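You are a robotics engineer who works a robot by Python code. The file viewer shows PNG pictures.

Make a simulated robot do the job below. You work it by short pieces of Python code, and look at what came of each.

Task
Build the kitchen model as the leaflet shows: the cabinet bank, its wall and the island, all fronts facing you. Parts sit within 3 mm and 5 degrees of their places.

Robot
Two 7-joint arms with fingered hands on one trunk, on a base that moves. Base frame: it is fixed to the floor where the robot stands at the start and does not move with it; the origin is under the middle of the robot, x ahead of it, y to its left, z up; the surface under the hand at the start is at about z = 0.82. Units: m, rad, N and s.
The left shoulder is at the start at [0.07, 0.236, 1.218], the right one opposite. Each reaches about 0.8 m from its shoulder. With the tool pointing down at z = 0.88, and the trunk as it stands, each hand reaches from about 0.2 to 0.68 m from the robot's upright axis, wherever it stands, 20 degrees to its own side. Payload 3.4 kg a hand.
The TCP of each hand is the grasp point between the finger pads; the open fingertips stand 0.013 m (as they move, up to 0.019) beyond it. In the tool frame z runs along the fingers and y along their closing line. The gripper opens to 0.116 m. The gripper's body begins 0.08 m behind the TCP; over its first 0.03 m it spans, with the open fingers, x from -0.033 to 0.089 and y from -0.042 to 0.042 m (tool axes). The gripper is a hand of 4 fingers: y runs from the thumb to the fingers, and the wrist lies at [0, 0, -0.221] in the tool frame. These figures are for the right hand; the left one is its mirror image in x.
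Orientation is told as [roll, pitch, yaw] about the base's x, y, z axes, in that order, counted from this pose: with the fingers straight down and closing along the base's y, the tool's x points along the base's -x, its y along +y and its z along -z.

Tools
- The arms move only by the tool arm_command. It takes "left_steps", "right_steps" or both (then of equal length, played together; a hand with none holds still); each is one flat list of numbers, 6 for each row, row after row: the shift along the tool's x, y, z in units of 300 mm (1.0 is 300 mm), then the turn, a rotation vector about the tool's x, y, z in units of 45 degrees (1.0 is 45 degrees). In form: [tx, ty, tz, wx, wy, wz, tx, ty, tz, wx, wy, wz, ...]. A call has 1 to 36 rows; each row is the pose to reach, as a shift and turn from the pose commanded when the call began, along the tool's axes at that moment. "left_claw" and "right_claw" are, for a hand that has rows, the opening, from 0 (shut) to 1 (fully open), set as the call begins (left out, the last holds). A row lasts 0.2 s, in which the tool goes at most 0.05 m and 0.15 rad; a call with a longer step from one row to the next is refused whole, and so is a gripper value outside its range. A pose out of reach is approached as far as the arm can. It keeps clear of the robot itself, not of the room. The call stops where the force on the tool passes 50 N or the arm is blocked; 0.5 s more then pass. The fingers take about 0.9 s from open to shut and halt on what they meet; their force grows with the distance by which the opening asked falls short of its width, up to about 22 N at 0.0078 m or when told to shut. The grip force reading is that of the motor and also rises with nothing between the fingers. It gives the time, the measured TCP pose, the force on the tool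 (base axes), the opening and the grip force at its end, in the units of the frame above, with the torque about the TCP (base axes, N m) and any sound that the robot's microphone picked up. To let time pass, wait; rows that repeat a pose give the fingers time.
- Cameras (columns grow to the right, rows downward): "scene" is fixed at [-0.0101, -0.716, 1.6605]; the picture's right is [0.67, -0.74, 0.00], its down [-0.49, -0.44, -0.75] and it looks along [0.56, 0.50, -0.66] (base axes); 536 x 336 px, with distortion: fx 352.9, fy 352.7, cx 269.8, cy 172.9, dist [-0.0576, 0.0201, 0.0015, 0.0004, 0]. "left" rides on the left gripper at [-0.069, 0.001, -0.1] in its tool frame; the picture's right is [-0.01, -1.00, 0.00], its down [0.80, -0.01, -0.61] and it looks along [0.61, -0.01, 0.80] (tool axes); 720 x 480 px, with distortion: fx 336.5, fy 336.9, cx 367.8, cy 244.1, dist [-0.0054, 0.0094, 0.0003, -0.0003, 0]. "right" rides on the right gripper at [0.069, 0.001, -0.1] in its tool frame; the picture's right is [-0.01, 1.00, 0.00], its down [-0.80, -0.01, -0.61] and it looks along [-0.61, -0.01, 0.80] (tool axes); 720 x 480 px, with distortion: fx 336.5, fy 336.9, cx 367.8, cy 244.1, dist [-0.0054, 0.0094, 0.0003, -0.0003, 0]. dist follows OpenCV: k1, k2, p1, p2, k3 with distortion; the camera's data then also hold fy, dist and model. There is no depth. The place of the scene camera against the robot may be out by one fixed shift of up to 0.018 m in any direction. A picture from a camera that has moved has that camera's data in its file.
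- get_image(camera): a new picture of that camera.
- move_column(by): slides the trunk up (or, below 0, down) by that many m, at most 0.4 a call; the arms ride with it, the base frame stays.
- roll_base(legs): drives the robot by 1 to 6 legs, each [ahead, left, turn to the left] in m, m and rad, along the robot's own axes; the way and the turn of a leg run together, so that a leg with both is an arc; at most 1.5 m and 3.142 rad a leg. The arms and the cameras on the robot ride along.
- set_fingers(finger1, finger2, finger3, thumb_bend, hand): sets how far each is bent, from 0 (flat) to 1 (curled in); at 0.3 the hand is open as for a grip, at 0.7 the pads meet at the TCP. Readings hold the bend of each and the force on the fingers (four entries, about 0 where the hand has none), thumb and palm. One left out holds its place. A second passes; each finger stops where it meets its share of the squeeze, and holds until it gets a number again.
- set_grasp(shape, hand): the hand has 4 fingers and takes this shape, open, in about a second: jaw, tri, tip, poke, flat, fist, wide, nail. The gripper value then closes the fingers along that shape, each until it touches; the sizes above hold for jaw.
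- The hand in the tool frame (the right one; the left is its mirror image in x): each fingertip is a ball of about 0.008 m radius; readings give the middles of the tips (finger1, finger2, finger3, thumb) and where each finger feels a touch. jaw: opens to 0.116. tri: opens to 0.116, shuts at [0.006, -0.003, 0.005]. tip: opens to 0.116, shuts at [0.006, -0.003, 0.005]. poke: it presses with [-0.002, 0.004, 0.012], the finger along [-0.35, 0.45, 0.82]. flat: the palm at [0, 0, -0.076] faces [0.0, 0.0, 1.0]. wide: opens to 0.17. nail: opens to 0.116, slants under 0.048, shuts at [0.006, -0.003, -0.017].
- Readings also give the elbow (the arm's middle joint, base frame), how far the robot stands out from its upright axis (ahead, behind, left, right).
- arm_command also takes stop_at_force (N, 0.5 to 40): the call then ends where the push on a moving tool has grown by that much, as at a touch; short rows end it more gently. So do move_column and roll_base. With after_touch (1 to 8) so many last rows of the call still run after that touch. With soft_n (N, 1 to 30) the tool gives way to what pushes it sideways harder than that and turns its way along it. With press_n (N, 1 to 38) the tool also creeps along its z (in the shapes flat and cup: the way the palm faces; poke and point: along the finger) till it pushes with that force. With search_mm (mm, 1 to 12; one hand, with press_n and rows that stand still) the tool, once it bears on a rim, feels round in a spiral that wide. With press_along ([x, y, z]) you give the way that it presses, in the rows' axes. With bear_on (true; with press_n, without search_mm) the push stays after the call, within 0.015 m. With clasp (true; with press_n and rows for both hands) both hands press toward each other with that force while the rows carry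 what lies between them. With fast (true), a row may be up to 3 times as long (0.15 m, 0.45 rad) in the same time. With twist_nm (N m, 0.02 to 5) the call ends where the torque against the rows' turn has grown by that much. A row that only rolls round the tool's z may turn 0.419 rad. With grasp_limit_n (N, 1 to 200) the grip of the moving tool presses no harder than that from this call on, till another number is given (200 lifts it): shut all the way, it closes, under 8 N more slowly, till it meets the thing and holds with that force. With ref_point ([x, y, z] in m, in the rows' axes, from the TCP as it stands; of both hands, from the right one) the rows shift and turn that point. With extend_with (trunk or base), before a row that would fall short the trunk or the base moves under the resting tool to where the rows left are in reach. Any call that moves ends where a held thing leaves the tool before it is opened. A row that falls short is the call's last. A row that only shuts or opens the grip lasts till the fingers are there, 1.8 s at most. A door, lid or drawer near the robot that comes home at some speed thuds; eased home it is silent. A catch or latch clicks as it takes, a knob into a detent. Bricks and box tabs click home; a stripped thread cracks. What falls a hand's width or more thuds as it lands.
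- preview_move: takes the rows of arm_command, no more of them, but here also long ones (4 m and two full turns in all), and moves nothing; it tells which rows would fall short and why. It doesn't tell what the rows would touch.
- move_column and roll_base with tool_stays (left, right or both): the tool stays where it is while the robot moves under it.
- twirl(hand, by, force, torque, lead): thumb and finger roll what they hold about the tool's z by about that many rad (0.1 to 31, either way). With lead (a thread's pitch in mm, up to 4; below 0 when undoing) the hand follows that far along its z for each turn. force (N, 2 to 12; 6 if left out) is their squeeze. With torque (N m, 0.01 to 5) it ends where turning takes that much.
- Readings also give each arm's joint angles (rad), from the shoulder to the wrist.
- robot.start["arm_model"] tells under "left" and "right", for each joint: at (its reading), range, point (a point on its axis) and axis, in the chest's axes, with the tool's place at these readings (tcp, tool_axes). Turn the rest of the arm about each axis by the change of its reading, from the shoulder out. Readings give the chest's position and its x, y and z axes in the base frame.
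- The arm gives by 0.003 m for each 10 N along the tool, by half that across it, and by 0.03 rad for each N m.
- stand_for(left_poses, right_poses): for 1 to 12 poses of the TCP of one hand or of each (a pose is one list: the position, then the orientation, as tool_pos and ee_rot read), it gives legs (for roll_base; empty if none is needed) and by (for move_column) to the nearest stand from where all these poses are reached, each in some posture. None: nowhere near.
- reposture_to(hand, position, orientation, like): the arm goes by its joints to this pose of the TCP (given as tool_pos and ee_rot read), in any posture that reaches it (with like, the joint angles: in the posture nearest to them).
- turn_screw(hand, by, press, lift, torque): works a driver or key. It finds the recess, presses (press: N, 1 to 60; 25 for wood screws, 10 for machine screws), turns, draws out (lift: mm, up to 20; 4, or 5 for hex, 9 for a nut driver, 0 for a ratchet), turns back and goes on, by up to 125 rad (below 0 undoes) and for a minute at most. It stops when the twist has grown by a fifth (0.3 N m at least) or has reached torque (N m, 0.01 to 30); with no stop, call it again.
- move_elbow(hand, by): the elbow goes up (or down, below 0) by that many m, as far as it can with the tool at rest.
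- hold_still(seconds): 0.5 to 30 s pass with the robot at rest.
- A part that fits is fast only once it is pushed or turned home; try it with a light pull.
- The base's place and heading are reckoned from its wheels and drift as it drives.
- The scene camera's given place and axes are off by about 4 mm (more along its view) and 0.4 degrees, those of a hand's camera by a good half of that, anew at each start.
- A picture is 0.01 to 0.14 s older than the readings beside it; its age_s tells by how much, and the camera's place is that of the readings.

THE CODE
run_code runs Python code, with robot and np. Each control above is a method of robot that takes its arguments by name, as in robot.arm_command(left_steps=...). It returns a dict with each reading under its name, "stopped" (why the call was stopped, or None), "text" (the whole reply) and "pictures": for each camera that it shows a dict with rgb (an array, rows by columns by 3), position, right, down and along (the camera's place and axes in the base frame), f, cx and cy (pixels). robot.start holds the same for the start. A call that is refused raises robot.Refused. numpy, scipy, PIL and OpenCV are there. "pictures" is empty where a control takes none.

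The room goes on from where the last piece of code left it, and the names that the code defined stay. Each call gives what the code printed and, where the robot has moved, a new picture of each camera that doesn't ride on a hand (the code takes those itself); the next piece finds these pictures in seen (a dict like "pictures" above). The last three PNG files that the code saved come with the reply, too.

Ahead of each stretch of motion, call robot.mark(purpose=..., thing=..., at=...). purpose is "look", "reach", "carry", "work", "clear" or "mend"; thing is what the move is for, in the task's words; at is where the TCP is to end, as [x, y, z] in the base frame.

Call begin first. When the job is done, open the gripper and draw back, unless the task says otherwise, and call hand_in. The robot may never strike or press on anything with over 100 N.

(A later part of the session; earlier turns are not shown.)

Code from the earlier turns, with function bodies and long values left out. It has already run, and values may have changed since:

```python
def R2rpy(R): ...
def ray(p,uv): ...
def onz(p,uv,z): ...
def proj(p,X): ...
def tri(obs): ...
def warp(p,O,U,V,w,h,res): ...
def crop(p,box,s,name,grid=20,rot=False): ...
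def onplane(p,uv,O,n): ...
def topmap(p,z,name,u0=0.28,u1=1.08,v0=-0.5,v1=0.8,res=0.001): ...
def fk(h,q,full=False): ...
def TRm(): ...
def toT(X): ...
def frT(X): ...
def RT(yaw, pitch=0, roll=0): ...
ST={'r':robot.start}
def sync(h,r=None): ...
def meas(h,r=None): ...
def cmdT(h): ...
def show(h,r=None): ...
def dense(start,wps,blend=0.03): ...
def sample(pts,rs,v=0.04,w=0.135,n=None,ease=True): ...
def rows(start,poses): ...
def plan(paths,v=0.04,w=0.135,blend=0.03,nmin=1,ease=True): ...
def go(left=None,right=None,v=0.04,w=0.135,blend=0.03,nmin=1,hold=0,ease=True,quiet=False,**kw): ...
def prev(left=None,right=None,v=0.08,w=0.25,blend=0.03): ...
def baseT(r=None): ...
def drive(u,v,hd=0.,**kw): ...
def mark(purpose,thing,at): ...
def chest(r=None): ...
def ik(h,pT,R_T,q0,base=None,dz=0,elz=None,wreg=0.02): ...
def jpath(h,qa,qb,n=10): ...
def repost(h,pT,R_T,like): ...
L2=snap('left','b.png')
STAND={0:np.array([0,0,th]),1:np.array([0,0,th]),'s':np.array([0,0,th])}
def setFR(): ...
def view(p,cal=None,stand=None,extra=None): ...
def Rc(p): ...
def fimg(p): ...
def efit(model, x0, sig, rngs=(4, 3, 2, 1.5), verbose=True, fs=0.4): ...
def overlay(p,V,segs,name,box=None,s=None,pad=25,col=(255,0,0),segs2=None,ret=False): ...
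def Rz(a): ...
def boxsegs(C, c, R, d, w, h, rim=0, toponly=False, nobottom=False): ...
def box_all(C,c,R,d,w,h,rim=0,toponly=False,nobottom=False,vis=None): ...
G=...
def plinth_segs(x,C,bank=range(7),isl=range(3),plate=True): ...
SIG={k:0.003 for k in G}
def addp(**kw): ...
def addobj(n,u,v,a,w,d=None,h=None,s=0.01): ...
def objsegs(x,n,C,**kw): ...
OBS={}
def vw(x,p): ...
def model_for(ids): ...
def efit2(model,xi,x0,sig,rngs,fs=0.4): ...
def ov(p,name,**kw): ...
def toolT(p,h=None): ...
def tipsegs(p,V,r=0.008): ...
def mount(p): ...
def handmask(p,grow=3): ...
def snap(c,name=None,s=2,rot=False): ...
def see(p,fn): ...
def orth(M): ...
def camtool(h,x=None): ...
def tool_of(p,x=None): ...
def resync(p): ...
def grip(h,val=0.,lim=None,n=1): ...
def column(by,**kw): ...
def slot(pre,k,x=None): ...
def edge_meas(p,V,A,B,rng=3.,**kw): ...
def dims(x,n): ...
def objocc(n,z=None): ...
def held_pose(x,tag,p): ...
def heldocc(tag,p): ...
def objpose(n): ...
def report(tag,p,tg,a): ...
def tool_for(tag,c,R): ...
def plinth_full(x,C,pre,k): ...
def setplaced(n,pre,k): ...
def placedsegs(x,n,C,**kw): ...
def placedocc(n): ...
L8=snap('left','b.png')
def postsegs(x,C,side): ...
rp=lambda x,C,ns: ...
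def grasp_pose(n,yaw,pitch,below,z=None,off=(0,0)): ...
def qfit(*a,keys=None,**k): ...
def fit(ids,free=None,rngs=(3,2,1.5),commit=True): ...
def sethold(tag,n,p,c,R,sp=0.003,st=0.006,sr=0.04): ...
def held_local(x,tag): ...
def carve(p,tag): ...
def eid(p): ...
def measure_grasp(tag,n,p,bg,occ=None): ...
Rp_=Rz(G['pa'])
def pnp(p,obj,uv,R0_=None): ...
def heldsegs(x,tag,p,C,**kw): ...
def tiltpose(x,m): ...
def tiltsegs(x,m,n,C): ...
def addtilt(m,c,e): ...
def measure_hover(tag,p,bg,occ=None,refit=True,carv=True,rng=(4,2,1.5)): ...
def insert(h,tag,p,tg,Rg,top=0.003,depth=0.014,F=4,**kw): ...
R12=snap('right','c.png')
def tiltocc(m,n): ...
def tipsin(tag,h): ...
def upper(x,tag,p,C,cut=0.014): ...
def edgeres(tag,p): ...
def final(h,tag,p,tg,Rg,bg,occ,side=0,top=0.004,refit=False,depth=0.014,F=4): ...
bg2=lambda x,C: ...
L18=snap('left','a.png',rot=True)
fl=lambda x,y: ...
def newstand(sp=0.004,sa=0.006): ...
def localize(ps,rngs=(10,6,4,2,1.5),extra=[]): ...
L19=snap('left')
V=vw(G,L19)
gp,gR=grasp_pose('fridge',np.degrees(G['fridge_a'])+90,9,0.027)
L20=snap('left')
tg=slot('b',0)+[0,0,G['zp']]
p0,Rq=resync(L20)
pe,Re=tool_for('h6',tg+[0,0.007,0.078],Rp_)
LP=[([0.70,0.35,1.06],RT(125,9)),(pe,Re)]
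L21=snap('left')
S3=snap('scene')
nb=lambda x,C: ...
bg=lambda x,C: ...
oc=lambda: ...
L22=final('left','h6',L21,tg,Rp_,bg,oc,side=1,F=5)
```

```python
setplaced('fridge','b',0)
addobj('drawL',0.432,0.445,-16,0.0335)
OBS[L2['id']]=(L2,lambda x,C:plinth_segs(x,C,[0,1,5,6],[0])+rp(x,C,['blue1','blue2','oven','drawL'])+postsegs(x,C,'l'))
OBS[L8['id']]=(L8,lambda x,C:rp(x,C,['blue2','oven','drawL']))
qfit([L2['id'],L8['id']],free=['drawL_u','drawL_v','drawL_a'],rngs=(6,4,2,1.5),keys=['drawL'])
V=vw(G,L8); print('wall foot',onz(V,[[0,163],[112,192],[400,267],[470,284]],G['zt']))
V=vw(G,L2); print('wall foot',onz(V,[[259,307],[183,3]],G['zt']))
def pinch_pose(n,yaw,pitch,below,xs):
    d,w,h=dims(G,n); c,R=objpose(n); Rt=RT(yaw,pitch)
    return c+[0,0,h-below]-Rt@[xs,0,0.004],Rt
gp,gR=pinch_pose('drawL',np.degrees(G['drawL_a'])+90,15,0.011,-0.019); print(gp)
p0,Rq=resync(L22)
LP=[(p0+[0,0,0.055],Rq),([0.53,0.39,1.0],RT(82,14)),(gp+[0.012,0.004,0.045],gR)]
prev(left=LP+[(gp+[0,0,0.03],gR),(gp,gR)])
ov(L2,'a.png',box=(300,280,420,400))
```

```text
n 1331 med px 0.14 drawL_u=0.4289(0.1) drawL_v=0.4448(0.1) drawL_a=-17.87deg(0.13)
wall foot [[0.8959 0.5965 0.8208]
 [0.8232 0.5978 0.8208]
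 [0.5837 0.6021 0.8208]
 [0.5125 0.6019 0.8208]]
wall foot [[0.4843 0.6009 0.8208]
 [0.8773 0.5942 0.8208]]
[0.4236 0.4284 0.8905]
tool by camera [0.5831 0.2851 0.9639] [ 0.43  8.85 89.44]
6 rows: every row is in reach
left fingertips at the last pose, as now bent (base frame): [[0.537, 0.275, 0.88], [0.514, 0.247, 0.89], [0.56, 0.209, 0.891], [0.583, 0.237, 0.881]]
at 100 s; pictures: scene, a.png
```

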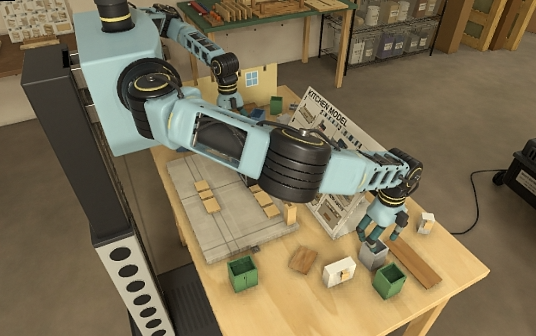

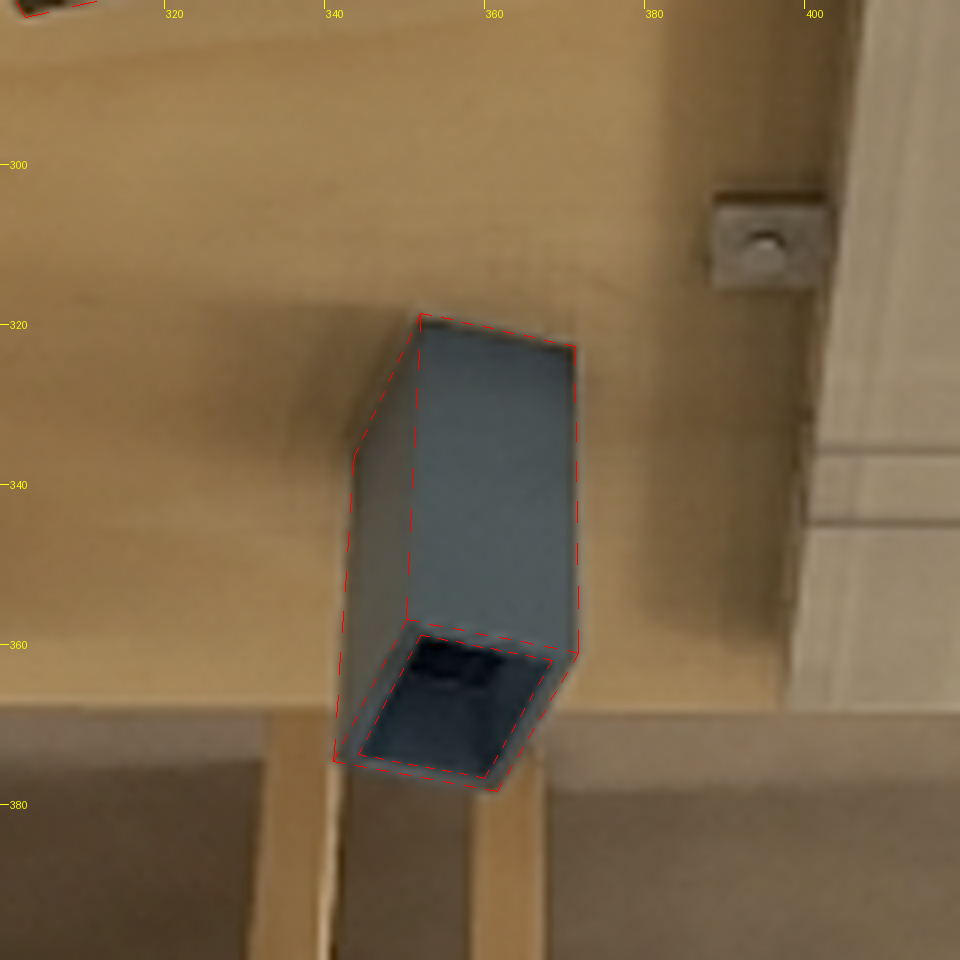

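```python
mark('clear','fridge',p0+[0,0,0.065])
grip('left',0.68)
mark('reach','second blue drawer unit',gp)
LP=[(p0+[0,0,0.065],Rq),([0.53,0.39,1.015],RT(82,14)),(gp+[0.008,0.003,0.042],gR)]
go(left=LP,blend=0.022)
L23=snap('left','b.png')
allp=lambda x,C,ns:sum([placedsegs(x,n,C) for n in ns],[])
see(L23,lambda x,C:plinth_segs(x,C,[],[0,1,2])+rp(x,C,['drawL'])+allp(x,C,['fridge','blue1'])); L23['occ']=lambda:[objocc('drawL'),placedocc('fridge')]
qfit([L23['id']],free=[eid(L23),'drawL_u','drawL_v','drawL_a'],rngs=(7,4,2,1.5),keys=['drawL']); ov(L23,'a.png',box=(0,0,720,480))
```

```text
left T [0.583  0.2851 0.9656] rpy [ 0.4  8.8 89.3] F [-0.5  0.5 -0.5] Tq [0.02 0.01 0.  ] open 0.079 gf 0.1 q [1.145, 1.025, -1.644, 2.218, -1.963, 1.22, 1.227] stop None
tips [[-0.0185, 0.0479, 0.0054], [0.0193, 0.047, 0.0045], [0.0188, -0.0475, 0.0052], [-0.0185, -0.0473, 0.0033]] ff [0.0, 0.1, 0.1, 0.1, 0.0, 0.0]
NOTE ["left joints allow a turn about the tool's z of: [3.316, -2.618]"]
left T [0.4312 0.4321 0.9335] rpy [ 0.2 15.1 72.2] F [ 0.1 -0.4  0.5] Tq [ 0.01  0.   -0.01] open 0.0793 gf 0.0 q [0.929, 1.812, -1.836, 2.447, -1.941, 0.813, 0.34] stop None
pic 41 left
n 422 med px 0.17 drawL_u=0.4289(0.2) drawL_v=0.4441(0.2) drawL_a=-17.79deg(0.16)
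at 105 s; pictures: scene, b.png, a.png
```

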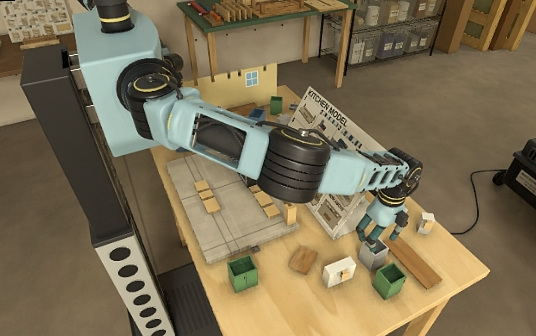

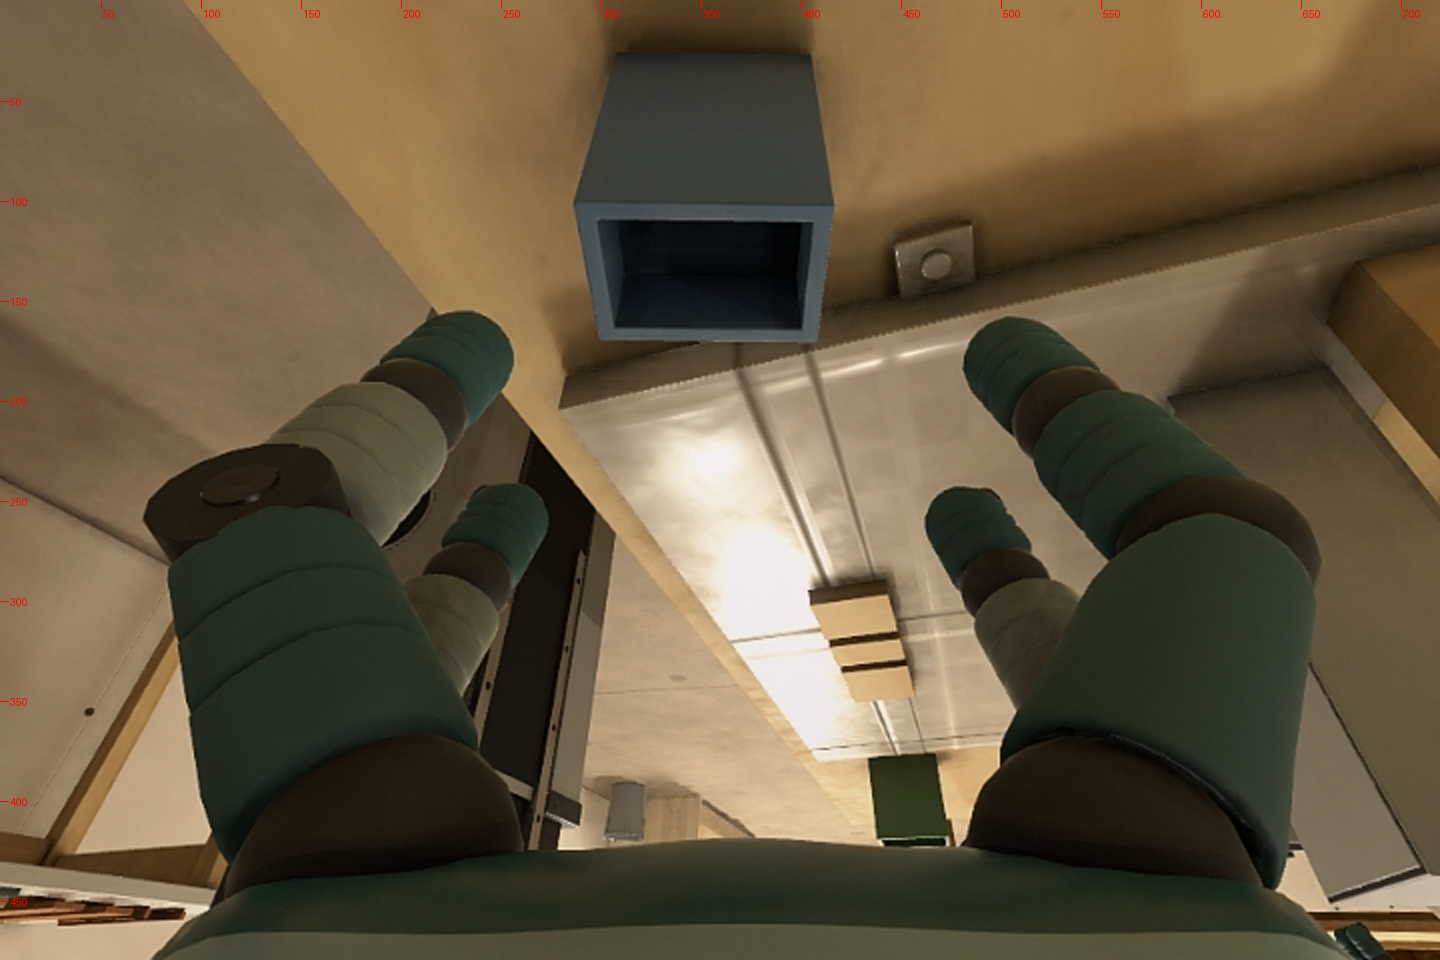

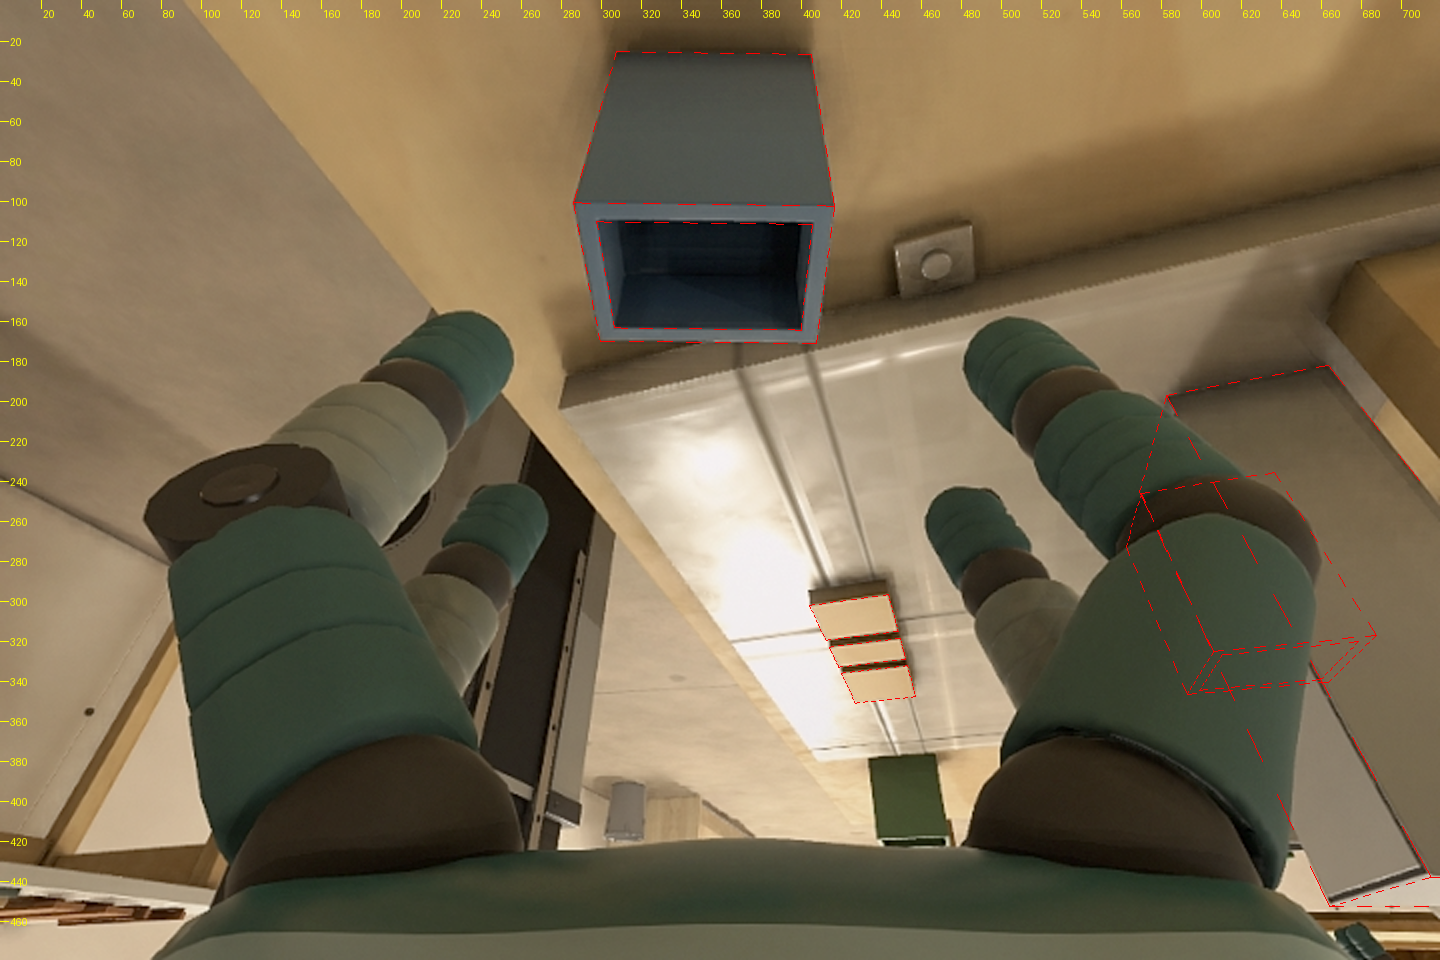

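```python
resync(L23)
gp,gR=pinch_pose('drawL',np.degrees(G['drawL_a'])+90,15,0.011,-0.019)
go(left=[(gp+[0,0,0.025],gR),(gp,gR)],v=0.022,blend=0.01)
grip('left',0.30,14)
L24=snap('left')
measure_grasp('h7','drawL',L24,lambda x,C:plinth_segs(x,C,[],[0,1,2])); tipsin('h7','left'); edgeres('h7',L24); ov(L24,'a.png',box=(0,0,720,480))
tg=slot('b',4)+[0,0,G['zp']]
p0,Rq=resync(L24); pe,Re=tool_for('h7',tg+[0,-0.012,0.03],Rp_); print(pe)
LP=[(p0+[0.004,0,0.045],Rq),([0.47,0.33,0.935],RT(88,15)),([0.47,0.13,0.945],Re),([0.50,0.06,0.965],Re),(pe+[0,-0.012,0.035],Re),(pe,Re)]
prev(left=LP)
```

```text
tool by camera [0.4326 0.4313 0.9318] [ 0.19 14.98 72.28]
NOTE ["left joints allow a turn about the tool's z of: [3.491, -2.618]"]
left T [0.4209 0.4272 0.8909] rpy [-0.2 15.1 72. ] F [-0.   0.3 -0.6] Tq [-0.01 -0.   -0.01] open 0.0793 gf 0.1 q [0.866, 1.689, -1.915, 2.349, -2.086, 0.695, 0.44] stop None
left T [0.4213 0.4276 0.8908] rpy [-0.2 15.1 72. ] F [-0.4  0.2  0.2] Tq [-0.07  0.04  0.01] open 0.0355 gf 5.0 q [0.867, 1.689, -1.915, 2.347, -2.084, 0.695, 0.438] stop None
tips [[-0.0184, 0.0329, 0.005], [0.0185, 0.0083, 0.0003], [0.0188, -0.0092, -0.0001], [-0.0195, -0.028, 0.0045]] ff [11.5, 0.1, 0.0, 0.0, 11.4, 0.0]
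['left_touch: [[-0.0188, 0.0272, 0.0051], -, -, [-0.0194, -0.023, 0.004]]']
pic 42 left
n 99 med px 0.13
n 280 med px 0.22 h7_p0=-0.0344(0.1) h7_r0=-0.0061(1.2) h7_p1=-0.0010(0.3) h7_r1=0.0034(4.7) h7_p2=0.0629(0.1) h7_r2=0.0051(4.3)
part bottom [0.4291 0.4437 0.8211] minus target [ 0.2 -0.4  0.3] rot [-0.35  0.19  0.29]
tips in part [[-34.2, -0.8, 59.8], [-9.8, -35.4, 73.9], [7.7, -35.6, 74.4], [26.7, 0.2, 60.4]]
edge res [0.4, 0.7, -0.0, -0.5, -0.9, -0.0, 0.8, 0.9, 0.0, -0.7, None]
tool by camera [0.4229 0.4279 0.8908] [-0.17 15.   72.27]
[0.5796 0.0694 0.9474]
8 rows: every row is in reach
left fingertips at the last pose, as now bent (base frame): [[0.538, -0.121, 0.937], [0.547, -0.163, 0.952], [0.564, -0.169, 0.952], [0.595, -0.143, 0.939]]
at 107 s; pictures: scene, a.png
```

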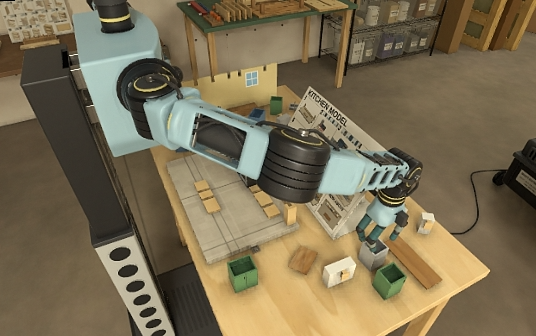

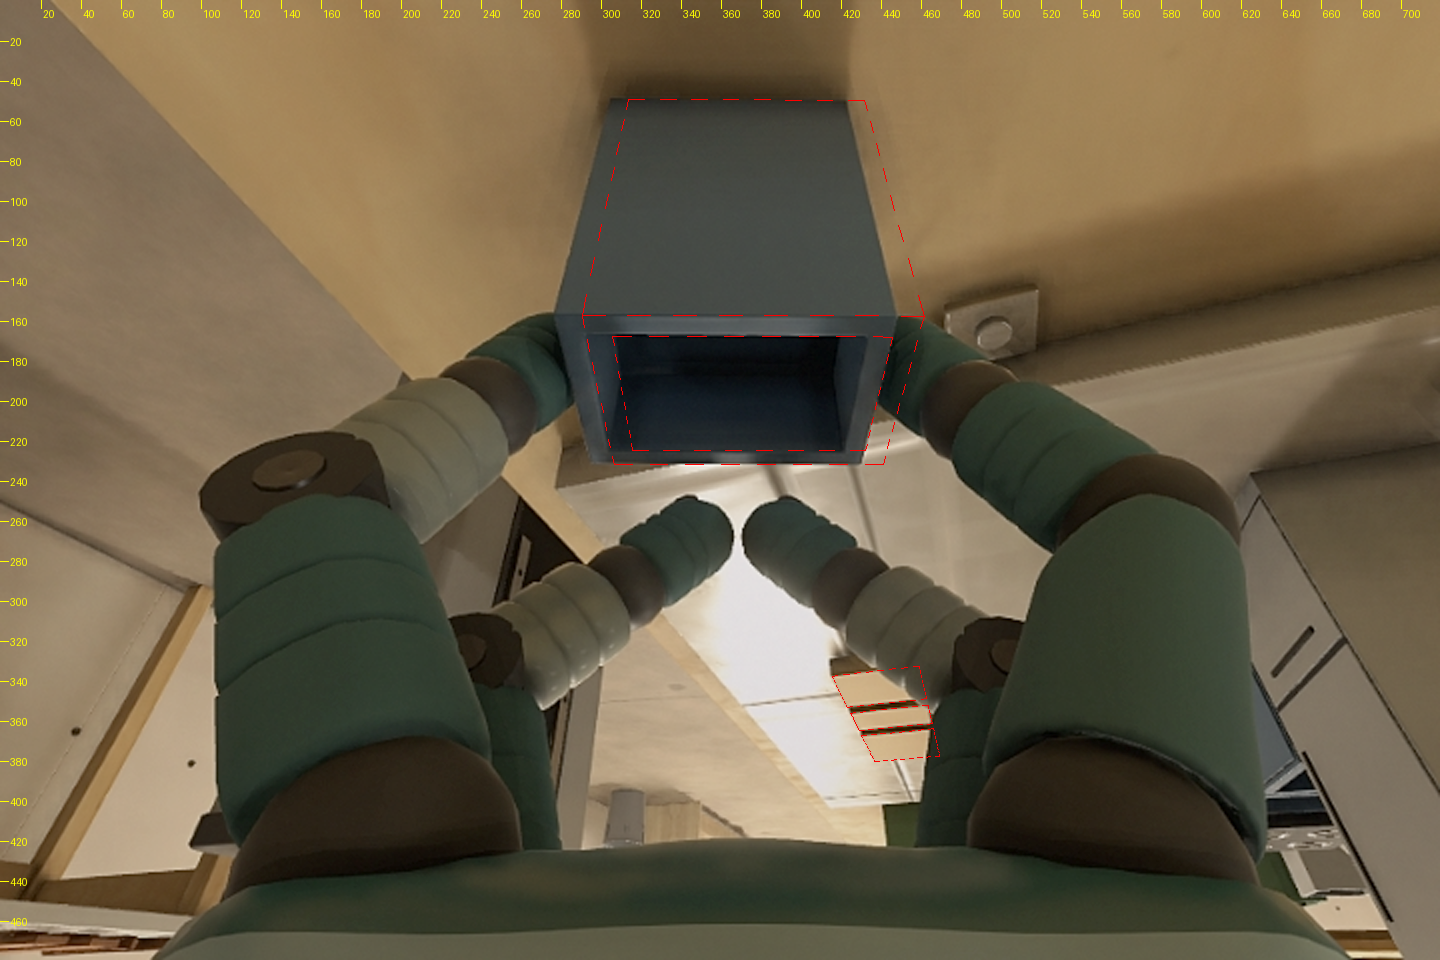

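```python
G['h7_p1']+=0.0035; SIG['h7_r0']=SIG['h7_r1']=0.03
carve(L24,'h7'); qfit([L24['id']],free=['h7_'],rngs=(4,3,2,1.5),keys=['h7'])
report('h7',L24,objpose('drawL')[0],G['drawL_a']); tipsin('h7','left'); edgeres('h7',L24)
pe,Re=tool_for('h7',tg+[0,-0.015,0.075],Rp_)
mark('carry','second blue drawer unit',tool_for('h7',tg-[0,0,0.009],Rp_)[0])
LP=[(p0+[0.004,0,0.05],Rq),([0.47,0.33,0.94],RT(88,15)),([0.475,0.14,0.96],Re),([0.52,0.07,0.99],Re),(pe,Re)]
prev(left=LP)
go(left=LP,v=0.035,blend=0.025,hold=1)
L25=snap('left')
bg=lambda x,C:plinth_segs(x,C,[4,5,6],[0,1,2])+postsegs(x,C,'r')+allp(x,C,['oven','drawR'])
oc=lambda:[placedocc('drawR'),placedocc('oven')]
measure_hover('h7',L25,bg,oc,refit=True,rng=(8,5,3,2,1.5)); edgeres('h7',L25); report('h7',L25,tg,G['pa']); ov(L25,'a.png',box=(0,0,720,480))
```

```text
n 407 med px 0.23 h7_p0=-0.0345(0.1) h7_r0=-0.0097(1.1) h7_p1=0.0031(0.1) h7_r1=0.0031(1.4) h7_p2=0.0624(0.1) h7_r2=-0.0006(2.6)
part bottom [0.4254 0.4451 0.8216] minus target [-3.6  1.1  0.7] rot [-0.56  0.18 -0.03]
tips in part [[-30.2, -1.4, 59.4], [-5.6, -35.9, 73.3], [11.9, -36.0, 73.8], [30.7, -0.1, 60.0]]
edge res [0.0, 1.3, 0.7, -0.2, -0.2, -0.3, -0.1, 0.8, 0.1, 0.1, -0.1]
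8 rows: left hand would fall short: row 3 (row 3: joint 4 at its end (1 is at the shoulder); short by 0.067 m and 0.105 rad; another posture of the arm reaches the last pose; with extend_with the robot looks for a place from which the rows are in reach)
left fingertips at the last pose, as now bent (base frame): [[0.54, -0.126, 0.982], [0.55, -0.168, 0.996], [0.566, -0.174, 0.996], [0.597, -0.148, 0.983]]
!! off by left 0.0049
NOTE ["left joints allow a turn about the tool's z of: [4.712, -2.094]"]
left T [0.5799 0.0641 0.9893] rpy [-0.6 14.4 89.6] F [-1.3  1.   0.3] Tq [ 0.02  0.03 -0.01] open 0.0373 gf 6.7 q [1.075, 0.298, -1.522, 1.897, -2.066, 1.372, 1.574] stop None
pic 43 left
n 316 med px 0.19 h7_p0=-0.0344(0.1) h7_r0=-0.0111(1.0) h7_p1=0.0029(0.1) h7_r1=0.0009(1.4) h7_p2=0.0629(0.1) h7_r2=-0.0001(2.4)
n 420 med px 0.17
e [0.0003, 0.0006, 0.0008, 0.0007, 0.0001, -0.001]
edge res [-0.0, 0.3, 0.3, -1.0, 0.1, -0.6, -0.2, 0.1, 0.0, 0.0, 0.1]
part bottom [0.5785 0.0823 0.9205] minus target [ -2.6 -16.5  72.6] rot [-0.15 -0.45 -0.22]
at 112 s; pictures: scene, a.png
```

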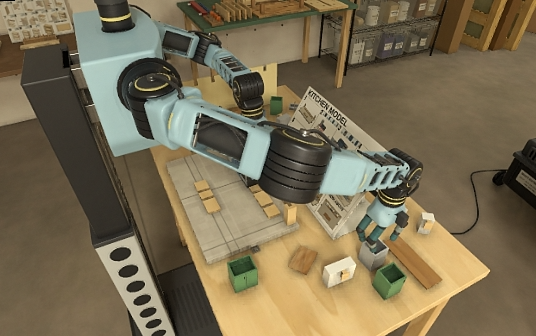

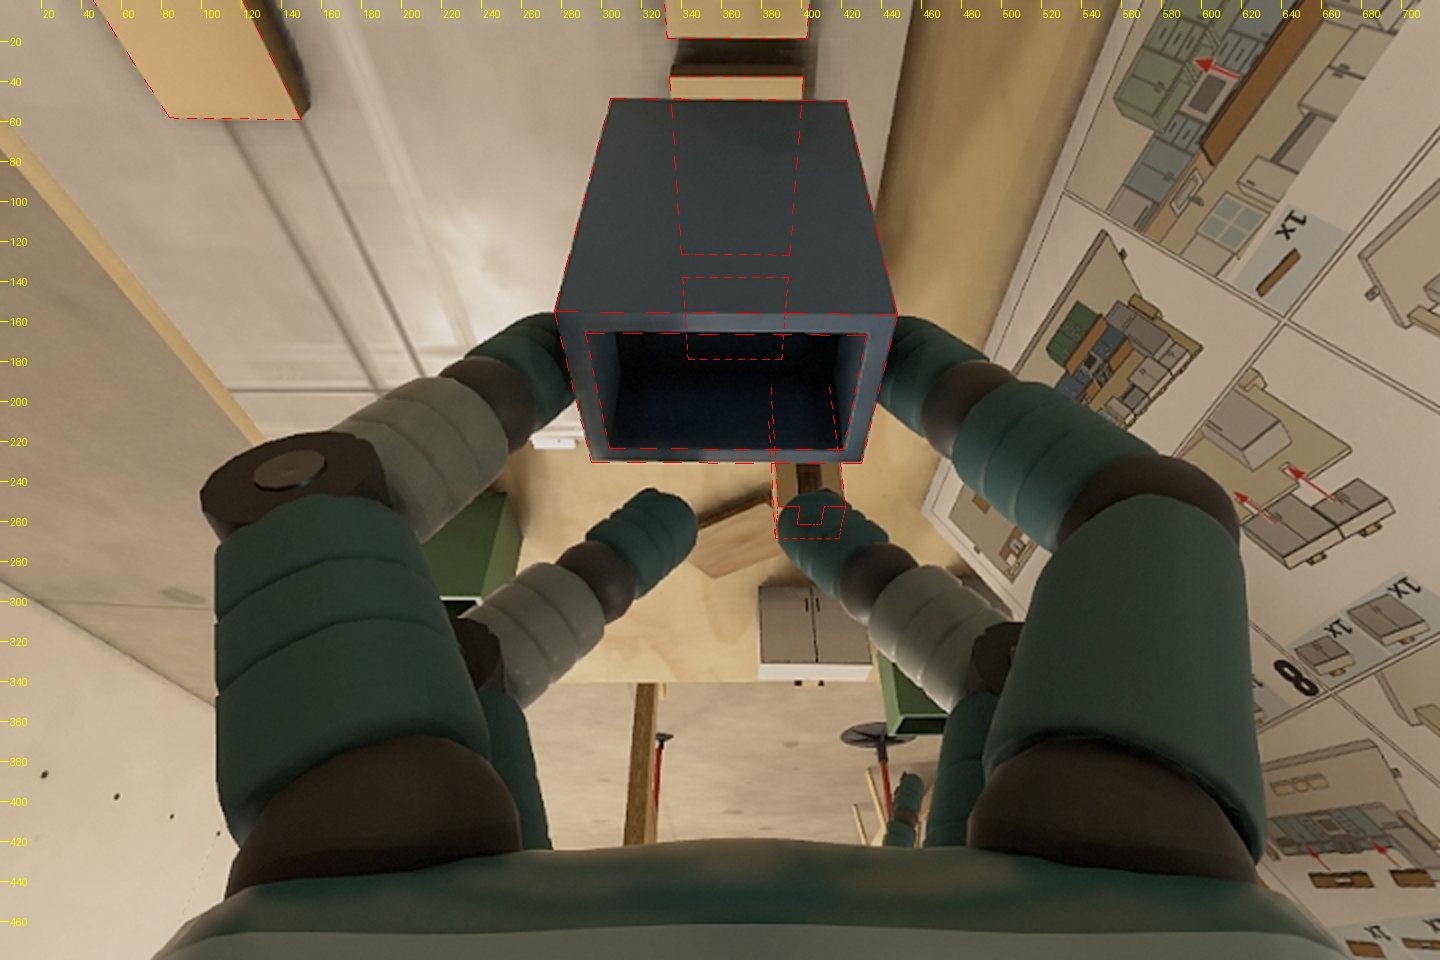

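```python
_go=go
def go(left=None,right=None,check=True,**kw):
    if check:
        paths={h:p for h,p in (('left',left),('right',right)) if p is not None}
        S,n=plan(paths,0.04,0.15,kw.get('blend',0.03))
        if n>36: S,n=plan(paths,0.08,0.3,kw.get('blend',0.03))
        r=robot.preview_move(**{h+'_steps':rows(cmdT(h),S[h][:36]) for h in S})
        if 'fall short' in r['text']: print(r['text'][:700]); raise RuntimeError('preview falls short')
    return _go(left=left,right=right,**kw)
print(ST['r']['left_finger forces'])
L26=final('left','h7',L25,tg,Rp_,bg,oc,side=-1,F=4)
ov(L26,'a.png',box=(0,0,720,480))
```

```text
[8.0, 0.0, 0.1, 0.0, 8.1, 0.0]
tool by camera [0.5805 0.0647 0.99  ] [-0.69 14.51 89.64]
NOTE ["left joints allow a turn about the tool's z of: [4.712, -2.094]"]
pic 44 left
n 448 med px 0.28
e [-0.0012, -0.0005, 0.0, 0.0009, -0.0022, -0.001]
part bottom [0.5819 0.0988 0.8534] minus target [ 0.8 -0.   5.5] rot [0.21 0.06 0.43]
edge res [-0.0, -0.3, 0.3, -1.0, 0.1, -0.6, -0.4, 0.2, None, None, None]
tool by camera [0.5847 0.0808 0.9228] [-0.16 14.15 90.43]
STOPPED stopped in row 8 (left hand): the force on the tool changed by as much as was asked; the commanded pose now lies on the row's line, as far along as the tool got
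NOTE ["left joints allow a turn about the tool's z of: [4.712, -2.094]", "stopped in row 8 (left hand): the force on the tool changed by as much as was asked; the commanded pose now lies on the row's line, as far along as the tool got"]
left T [0.584  0.0801 0.9087] rpy [ 0.1 14.  89.9] F [-0.3 -0.1 -1. ] Tq [-0.03  0.01  0.04] open 0.0374 gf 6.4 q [0.974, 0.325, -1.627, 1.759, -2.159, 1.204, 1.485] stop stopped in row 8 (left hand): the force on the tool changed by as much as was asked; the commanded pose now lies on the row's line, as far along as the tool got
part bottom by reading minus target [-0.  -0.4 -8.5]
pic 45 left
n 323 med px 0.29
e [-0.0006, -0.0013, 0.0, 0.0033, -0.0017, 0.0008]
part bottom [0.5816 0.0999 0.8381] minus target [ 0.5  1.1 -9.8] rot [ 0.14  0.27 -0.12]
edge res [0.2, None, 0.4, None, -1.4, 1.4, -1.8, 1.8, None, None, None]
at 115 s; pictures: scene, a.png
```

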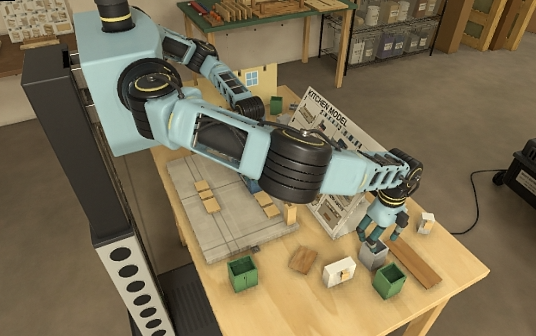

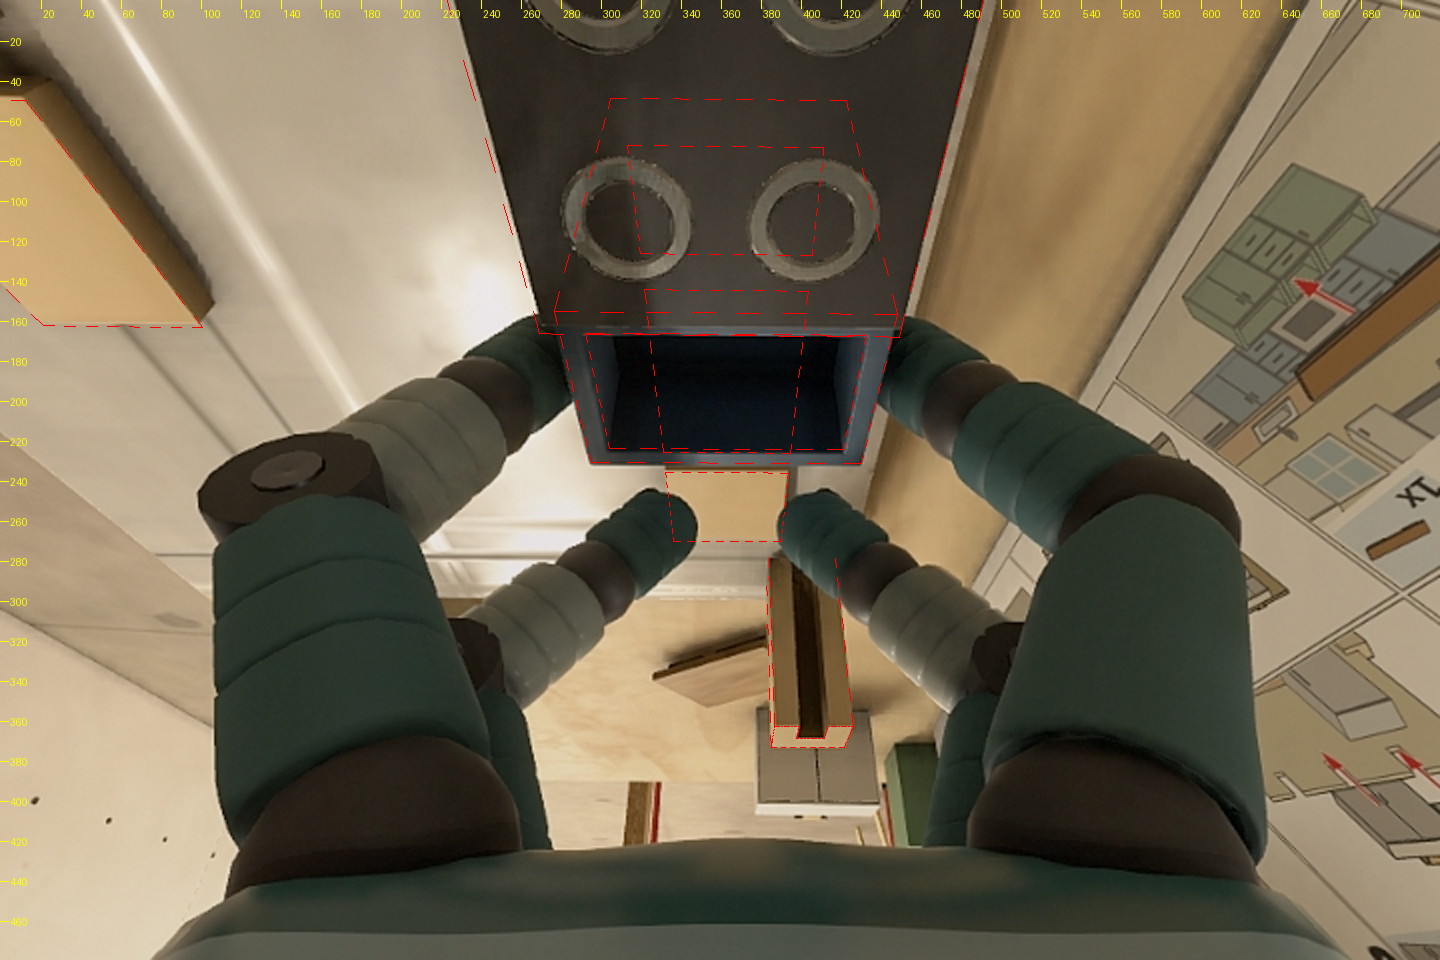

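```python
setplaced('drawL','b',4)
R13=snap('right'); see(R13,lambda x,C:rp(x,C,['dish','green1'])); R13['occ']=lambda:[objocc('dish')]
qfit([R12['id']] if False else [R13['id']],free=[eid(R13)],rngs=(10,7,4,2,1.5)); print([round(float(G[eid(R13)+str(k)]),4) for k in range(6)])
ov(R13,'a.png')
resync(R13); p0,Rq=resync(L26)
mark('clear','second blue drawer unit',p0+[0,0,0.06])
grip('left',0.68)
gl,gRl=grasp_pose('blue2',np.degrees(G['blue2_a'])+90,0,0.017)
gr,gRr=grasp_pose('dish',np.degrees(G['dish_a'])+90-360,0,0.016)
mark('reach','blue two-door cabinet',gl)
LP=[(p0+[0,0,0.07],Rq),([0.655,0.19,1.035],RT(80,8)),([0.71,0.36,1.03],RT(58,2)),(gl+[0,0,0.085],gRl),(gl,gRl)]
RP=[(gr+[0,0,0.04],gRr),(gr+[0,0,0.03],gRr)]
go(left=LP,right=RP,right_claw=0.66,blend=0.022)
L27=snap('left'); R14=snap('right')
see(L27,lambda x,C:rp(x,C,['blue2'])); qfit([L27['id']],free=[eid(L27)],rngs=(8,6,4,2))
t,R=tool_of(L27); print('left tool minus grasp',(t-gl)*1000,np.degrees(R2rpy(R)))
see(R14,lambda x,C:rp(x,C,['dish','green1'])); R14['occ']=lambda:[objocc('dish')]; qfit([R14['id']],free=[eid(R14)],rngs=(10,7,4,2))
t,R=tool_of(R14); print('right tool minus grasp',(t-gr)*1000,np.degrees(R2rpy(R)))
ov(L27,'b.png'); ov(R14,'c.png')
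```

```text
pic 46 right
n 517 med px 0.17
[-0.0008, 0.0022, 0.0001, 0.0014, 0.0008, -0.0001]
tool by camera [ 0.7265 -0.3067  0.9632] [  0.16   0.08 -86.02]
tool by camera [0.5845 0.0819 0.9075] [ 0.06 14.22 89.93]
left T [0.5839 0.0801 0.9091] rpy [ 0.1 14.1 89.9] F [ 0.5 -0.   0.1] Tq [ 0.01 -0.01 -0.01] open 0.0788 gf 0.0 q [0.974, 0.325, -1.625, 1.759, -2.159, 1.203, 1.485] stop None
tips [[-0.0191, 0.0479, 0.0051], [0.0189, 0.0453, 0.0056], [0.0193, -0.0461, 0.0049], [-0.0185, -0.0469, 0.0054]] ff [0.0, 0.0, 0.0, 0.0, 0.0, 0.0]
NOTE ["left joints allow a turn about the tool's z of: [2.618, -3.316]", "right joints allow a turn about the tool's z of: [2.967, -2.967]"]
left T [0.7463 0.4496 0.8796] rpy [-0.3  0.2 45.4] F [ 0.1 -0.1  0.5] Tq [0.   0.   0.01] open 0.0792 gf 0.1 q [1.049, 0.85, -1.52, 1.306, -1.824, 1.147, -0.274] stop None
right T [ 0.7536 -0.2846  0.9098] rpy [ -0.1   0.2 -85.6] F [-0.1 -1.  -0.3] Tq [0.01 0.   0.  ] open 0.0744 gf 0.1 q [1.426, 0.927, -2.04, 1.138, 1.756, -1.002, 0.094] stop None
pic 47 left
pic 48 right
n 328 med px 0.24
left tool minus grasp [ 2.8693 -0.7803 -1.4279] [-0.3393  0.0128 45.4945]
n 549 med px 0.22
right tool minus grasp [-0.2267  1.4066 29.911 ] [  0.001    0.1387 -85.5491]
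at 121 s; pictures: scene, a.png, b.png, c.png
```

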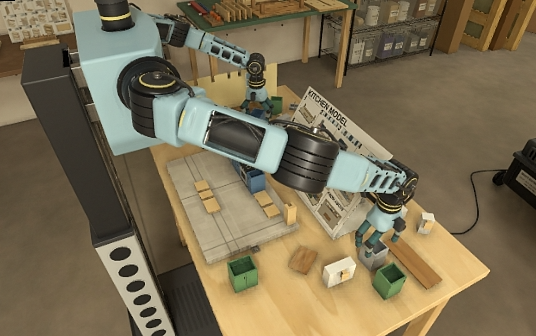

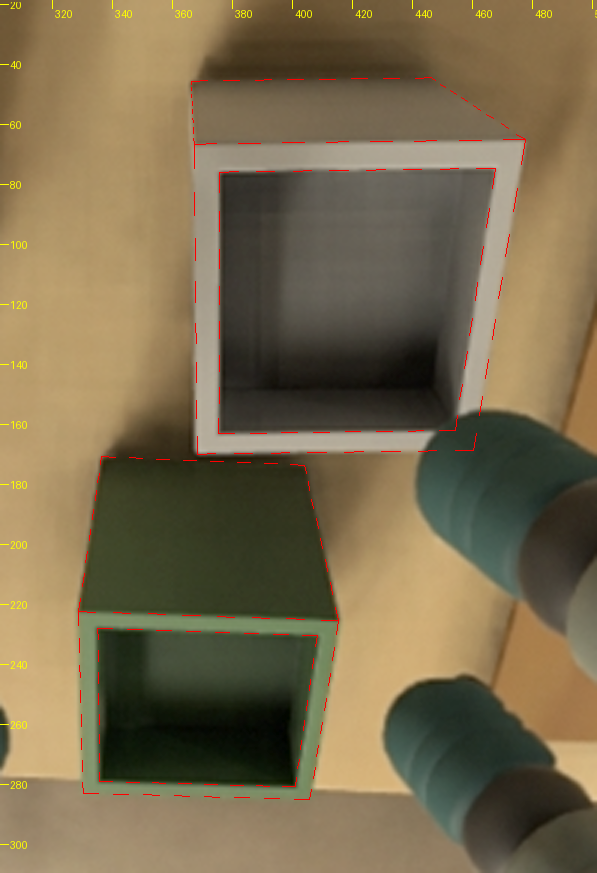

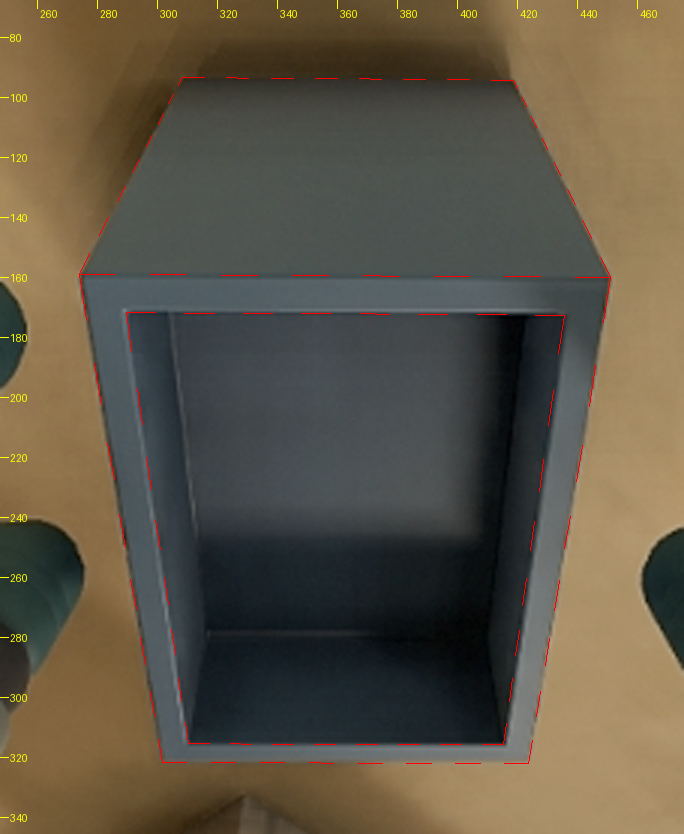

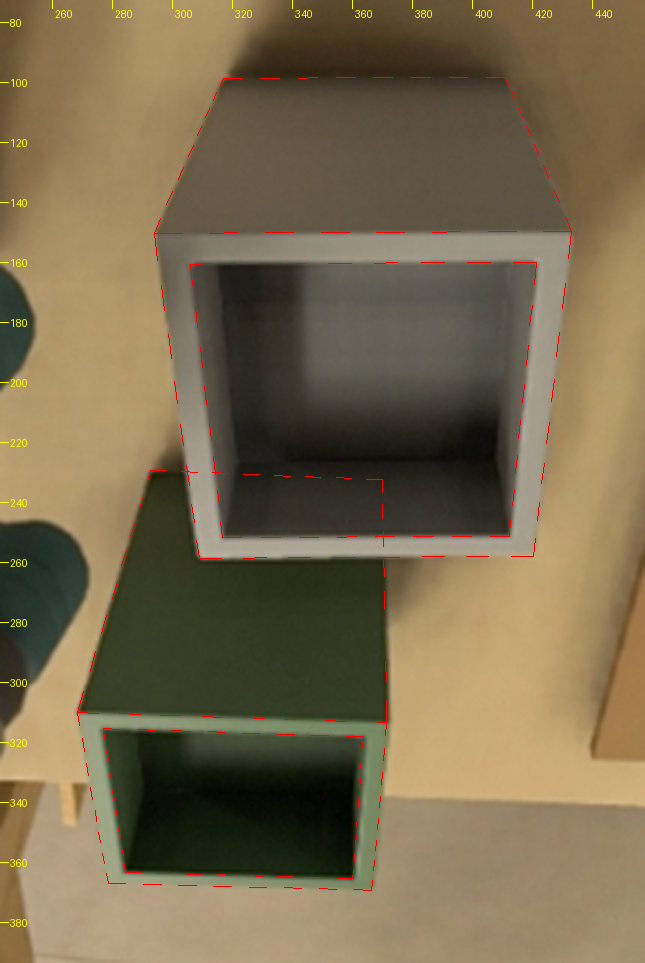

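```python
resync(L27); resync(R14)
go(left=[(gl,gRl)],right=[(gr,gRr)],v=0.02)
r=robot.arm_command(left_steps=[0.]*6,right_steps=[0.]*6,left_claw=0.3,right_claw=0.3,grasp_limit_n=14); ST['r']=r
for h in ('left','right'): show(h); print(r[h+'_fingertips'],r[h+'_finger forces'])
def measure_grasp(tag,n,p,bg=None,occ=None,st=0.012,yc=True,rngs=(6,4,2,1.5)):
    h=p['cam']; bg=bg or (lambda x,C:[])
    see(p,bg); p['occ']=lambda:[objocc(n)]+(occ() if occ else [])
    if len(bg(G,vw(G,p)['position'])):
        try: qfit([p['id']],free=[eid(p)],rngs=(6,3,2))
        except ValueError: pass
    sethold(tag,n,p,*objpose(n),st=st)
    if yc:
        f=np.array(p['st'][h+'_fingertips']); ff=np.array(p['st'][h+'_finger forces'])[[0,1,2,4]]; G[tag+'_p1']=float(f[ff>2,1].mean())
    carve(p,tag)
    OBS[p['id']]=(p,lambda x,C:heldsegs(x,tag,p,C)); p['occ']=lambda:[heldocc(tag,p)]+(occ() if occ else [])
    qfit([p['id']],free=[tag+'_'],rngs=rngs,keys=[tag])
    report(tag,p,objpose(n)[0],G[n+'_a']); tipsin(tag,h); edgeres(tag,p)
L28=snap('left'); R15=snap('right')
measure_grasp('h8','blue2',L28); measure_grasp('h9','dish',R15,lambda x,C:rp(x,C,['green1']))
ov(L28,'a.png'); ov(R15,'b.png')
```

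```text
tool by camera [0.7485 0.4485 0.8782] [-0.34  0.01 45.49]
tool by camera [ 0.7521 -0.2866  0.9106] [  0.     0.14 -85.55]
NOTE ["left joints allow a turn about the tool's z of: [2.618, -3.316]", "right joints allow a turn about the tool's z of: [2.967, -2.967]"]
left T [0.7437 0.4492 0.88  ] rpy [ 0.2  0.3 45.5] F [ 0.3 -0.7  0.5] Tq [0.01 0.02 0.03] open 0.0792 gf 0.1 q [1.051, 0.857, -1.522, 1.321, -1.826, 1.159, -0.265] stop None
right T [ 0.7525 -0.2882  0.8788] rpy [ -0.1   0.2 -85.6] F [ 0.1 -0.6 -0.1] Tq [0.02 0.03 0.01] open 0.0744 gf 0.1 q [1.335, 0.871, -2.018, 1.035, 1.782, -0.955, 0.047] stop None
left T [0.7438 0.4491 0.8797] rpy [ 0.2  0.3 45.5] F [-0.3  0.1 -0.8] Tq [-0.02  0.01  0.  ] open 0.0434 gf 13.7 q [1.051, 0.857, -1.522, 1.321, -1.826, 1.159, -0.265] stop None
[[-0.0191, 0.0314, 0.0053], [0.0187, 0.0308, 0.005], [0.0189, -0.0296, 0.005], [-0.0195, -0.0279, 0.0038]] [12.3, 12.7, 12.0, 0.1, 13.0, 0.0]
right T [ 0.7528 -0.2882  0.8789] rpy [ -0.1   0.2 -85.6] F [ 0.5 -0.8  0.3] Tq [-0.01 -0.04  0.02] open 0.0448 gf 14.0 q [1.335, 0.871, -2.018, 1.035, 1.78, -0.955, 0.049] stop None
[[0.0195, 0.0313, 0.0035], [-0.019, 0.0303, 0.0058], [-0.0195, -0.0304, 0.0035], [0.0184, -0.0291, 0.0046]] [12.6, 12.1, 11.7, 0.1, 13.0, 0.0]
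pic 49 left
pic 50 right
n 228 med px 0.19 h8_p0=-0.0014(0.1) h8_r0=-0.0028(1.1) h8_p1=0.0018(0.3) h8_r1=0.0052(4.8) h8_p2=0.0584(0.1) h8_r2=0.0319(1.8)
part bottom [0.7446 0.4506 0.821 ] minus target [-1.   1.3  0.1] rot [-0.16  0.3   1.83]
tips in part [[-29.0, 18.7, 53.1], [-29.7, -19.1, 53.5], [30.7, -21.3, 53.5], [30.3, 17.1, 54.6]]
edge res [-0.1, 1.9, 0.6, -0.0, 0.0, -0.5, -0.1, 0.1, 0.3, 0.5, -0.6]
n 141 med px 0.13
n 205 med px 0.2 h9_p0=0.0007(0.1) h9_r0=0.0041(2.9) h9_p1=0.0017(0.1) h9_r1=-0.0046(1.9) h9_p2=0.0595(0.1) h9_r2=-0.0275(2.6)
part bottom [ 0.7532 -0.2868  0.8219] minus target [0.9 1.2 1. ] rot [ 0.24 -0.26 -1.58]
tips in part [[-28.8, -19.3, 56.3], [-28.9, 19.2, 53.7], [31.7, 21.5, 55.8], [31.5, -16.5, 54.9]]
edge res [0.3, 0.1, 0.5, 0.0, -0.4, -1.8, -0.2, -0.7, -0.2, -0.0, 0.6]
at 123 s; pictures: scene, a.png, b.png
```

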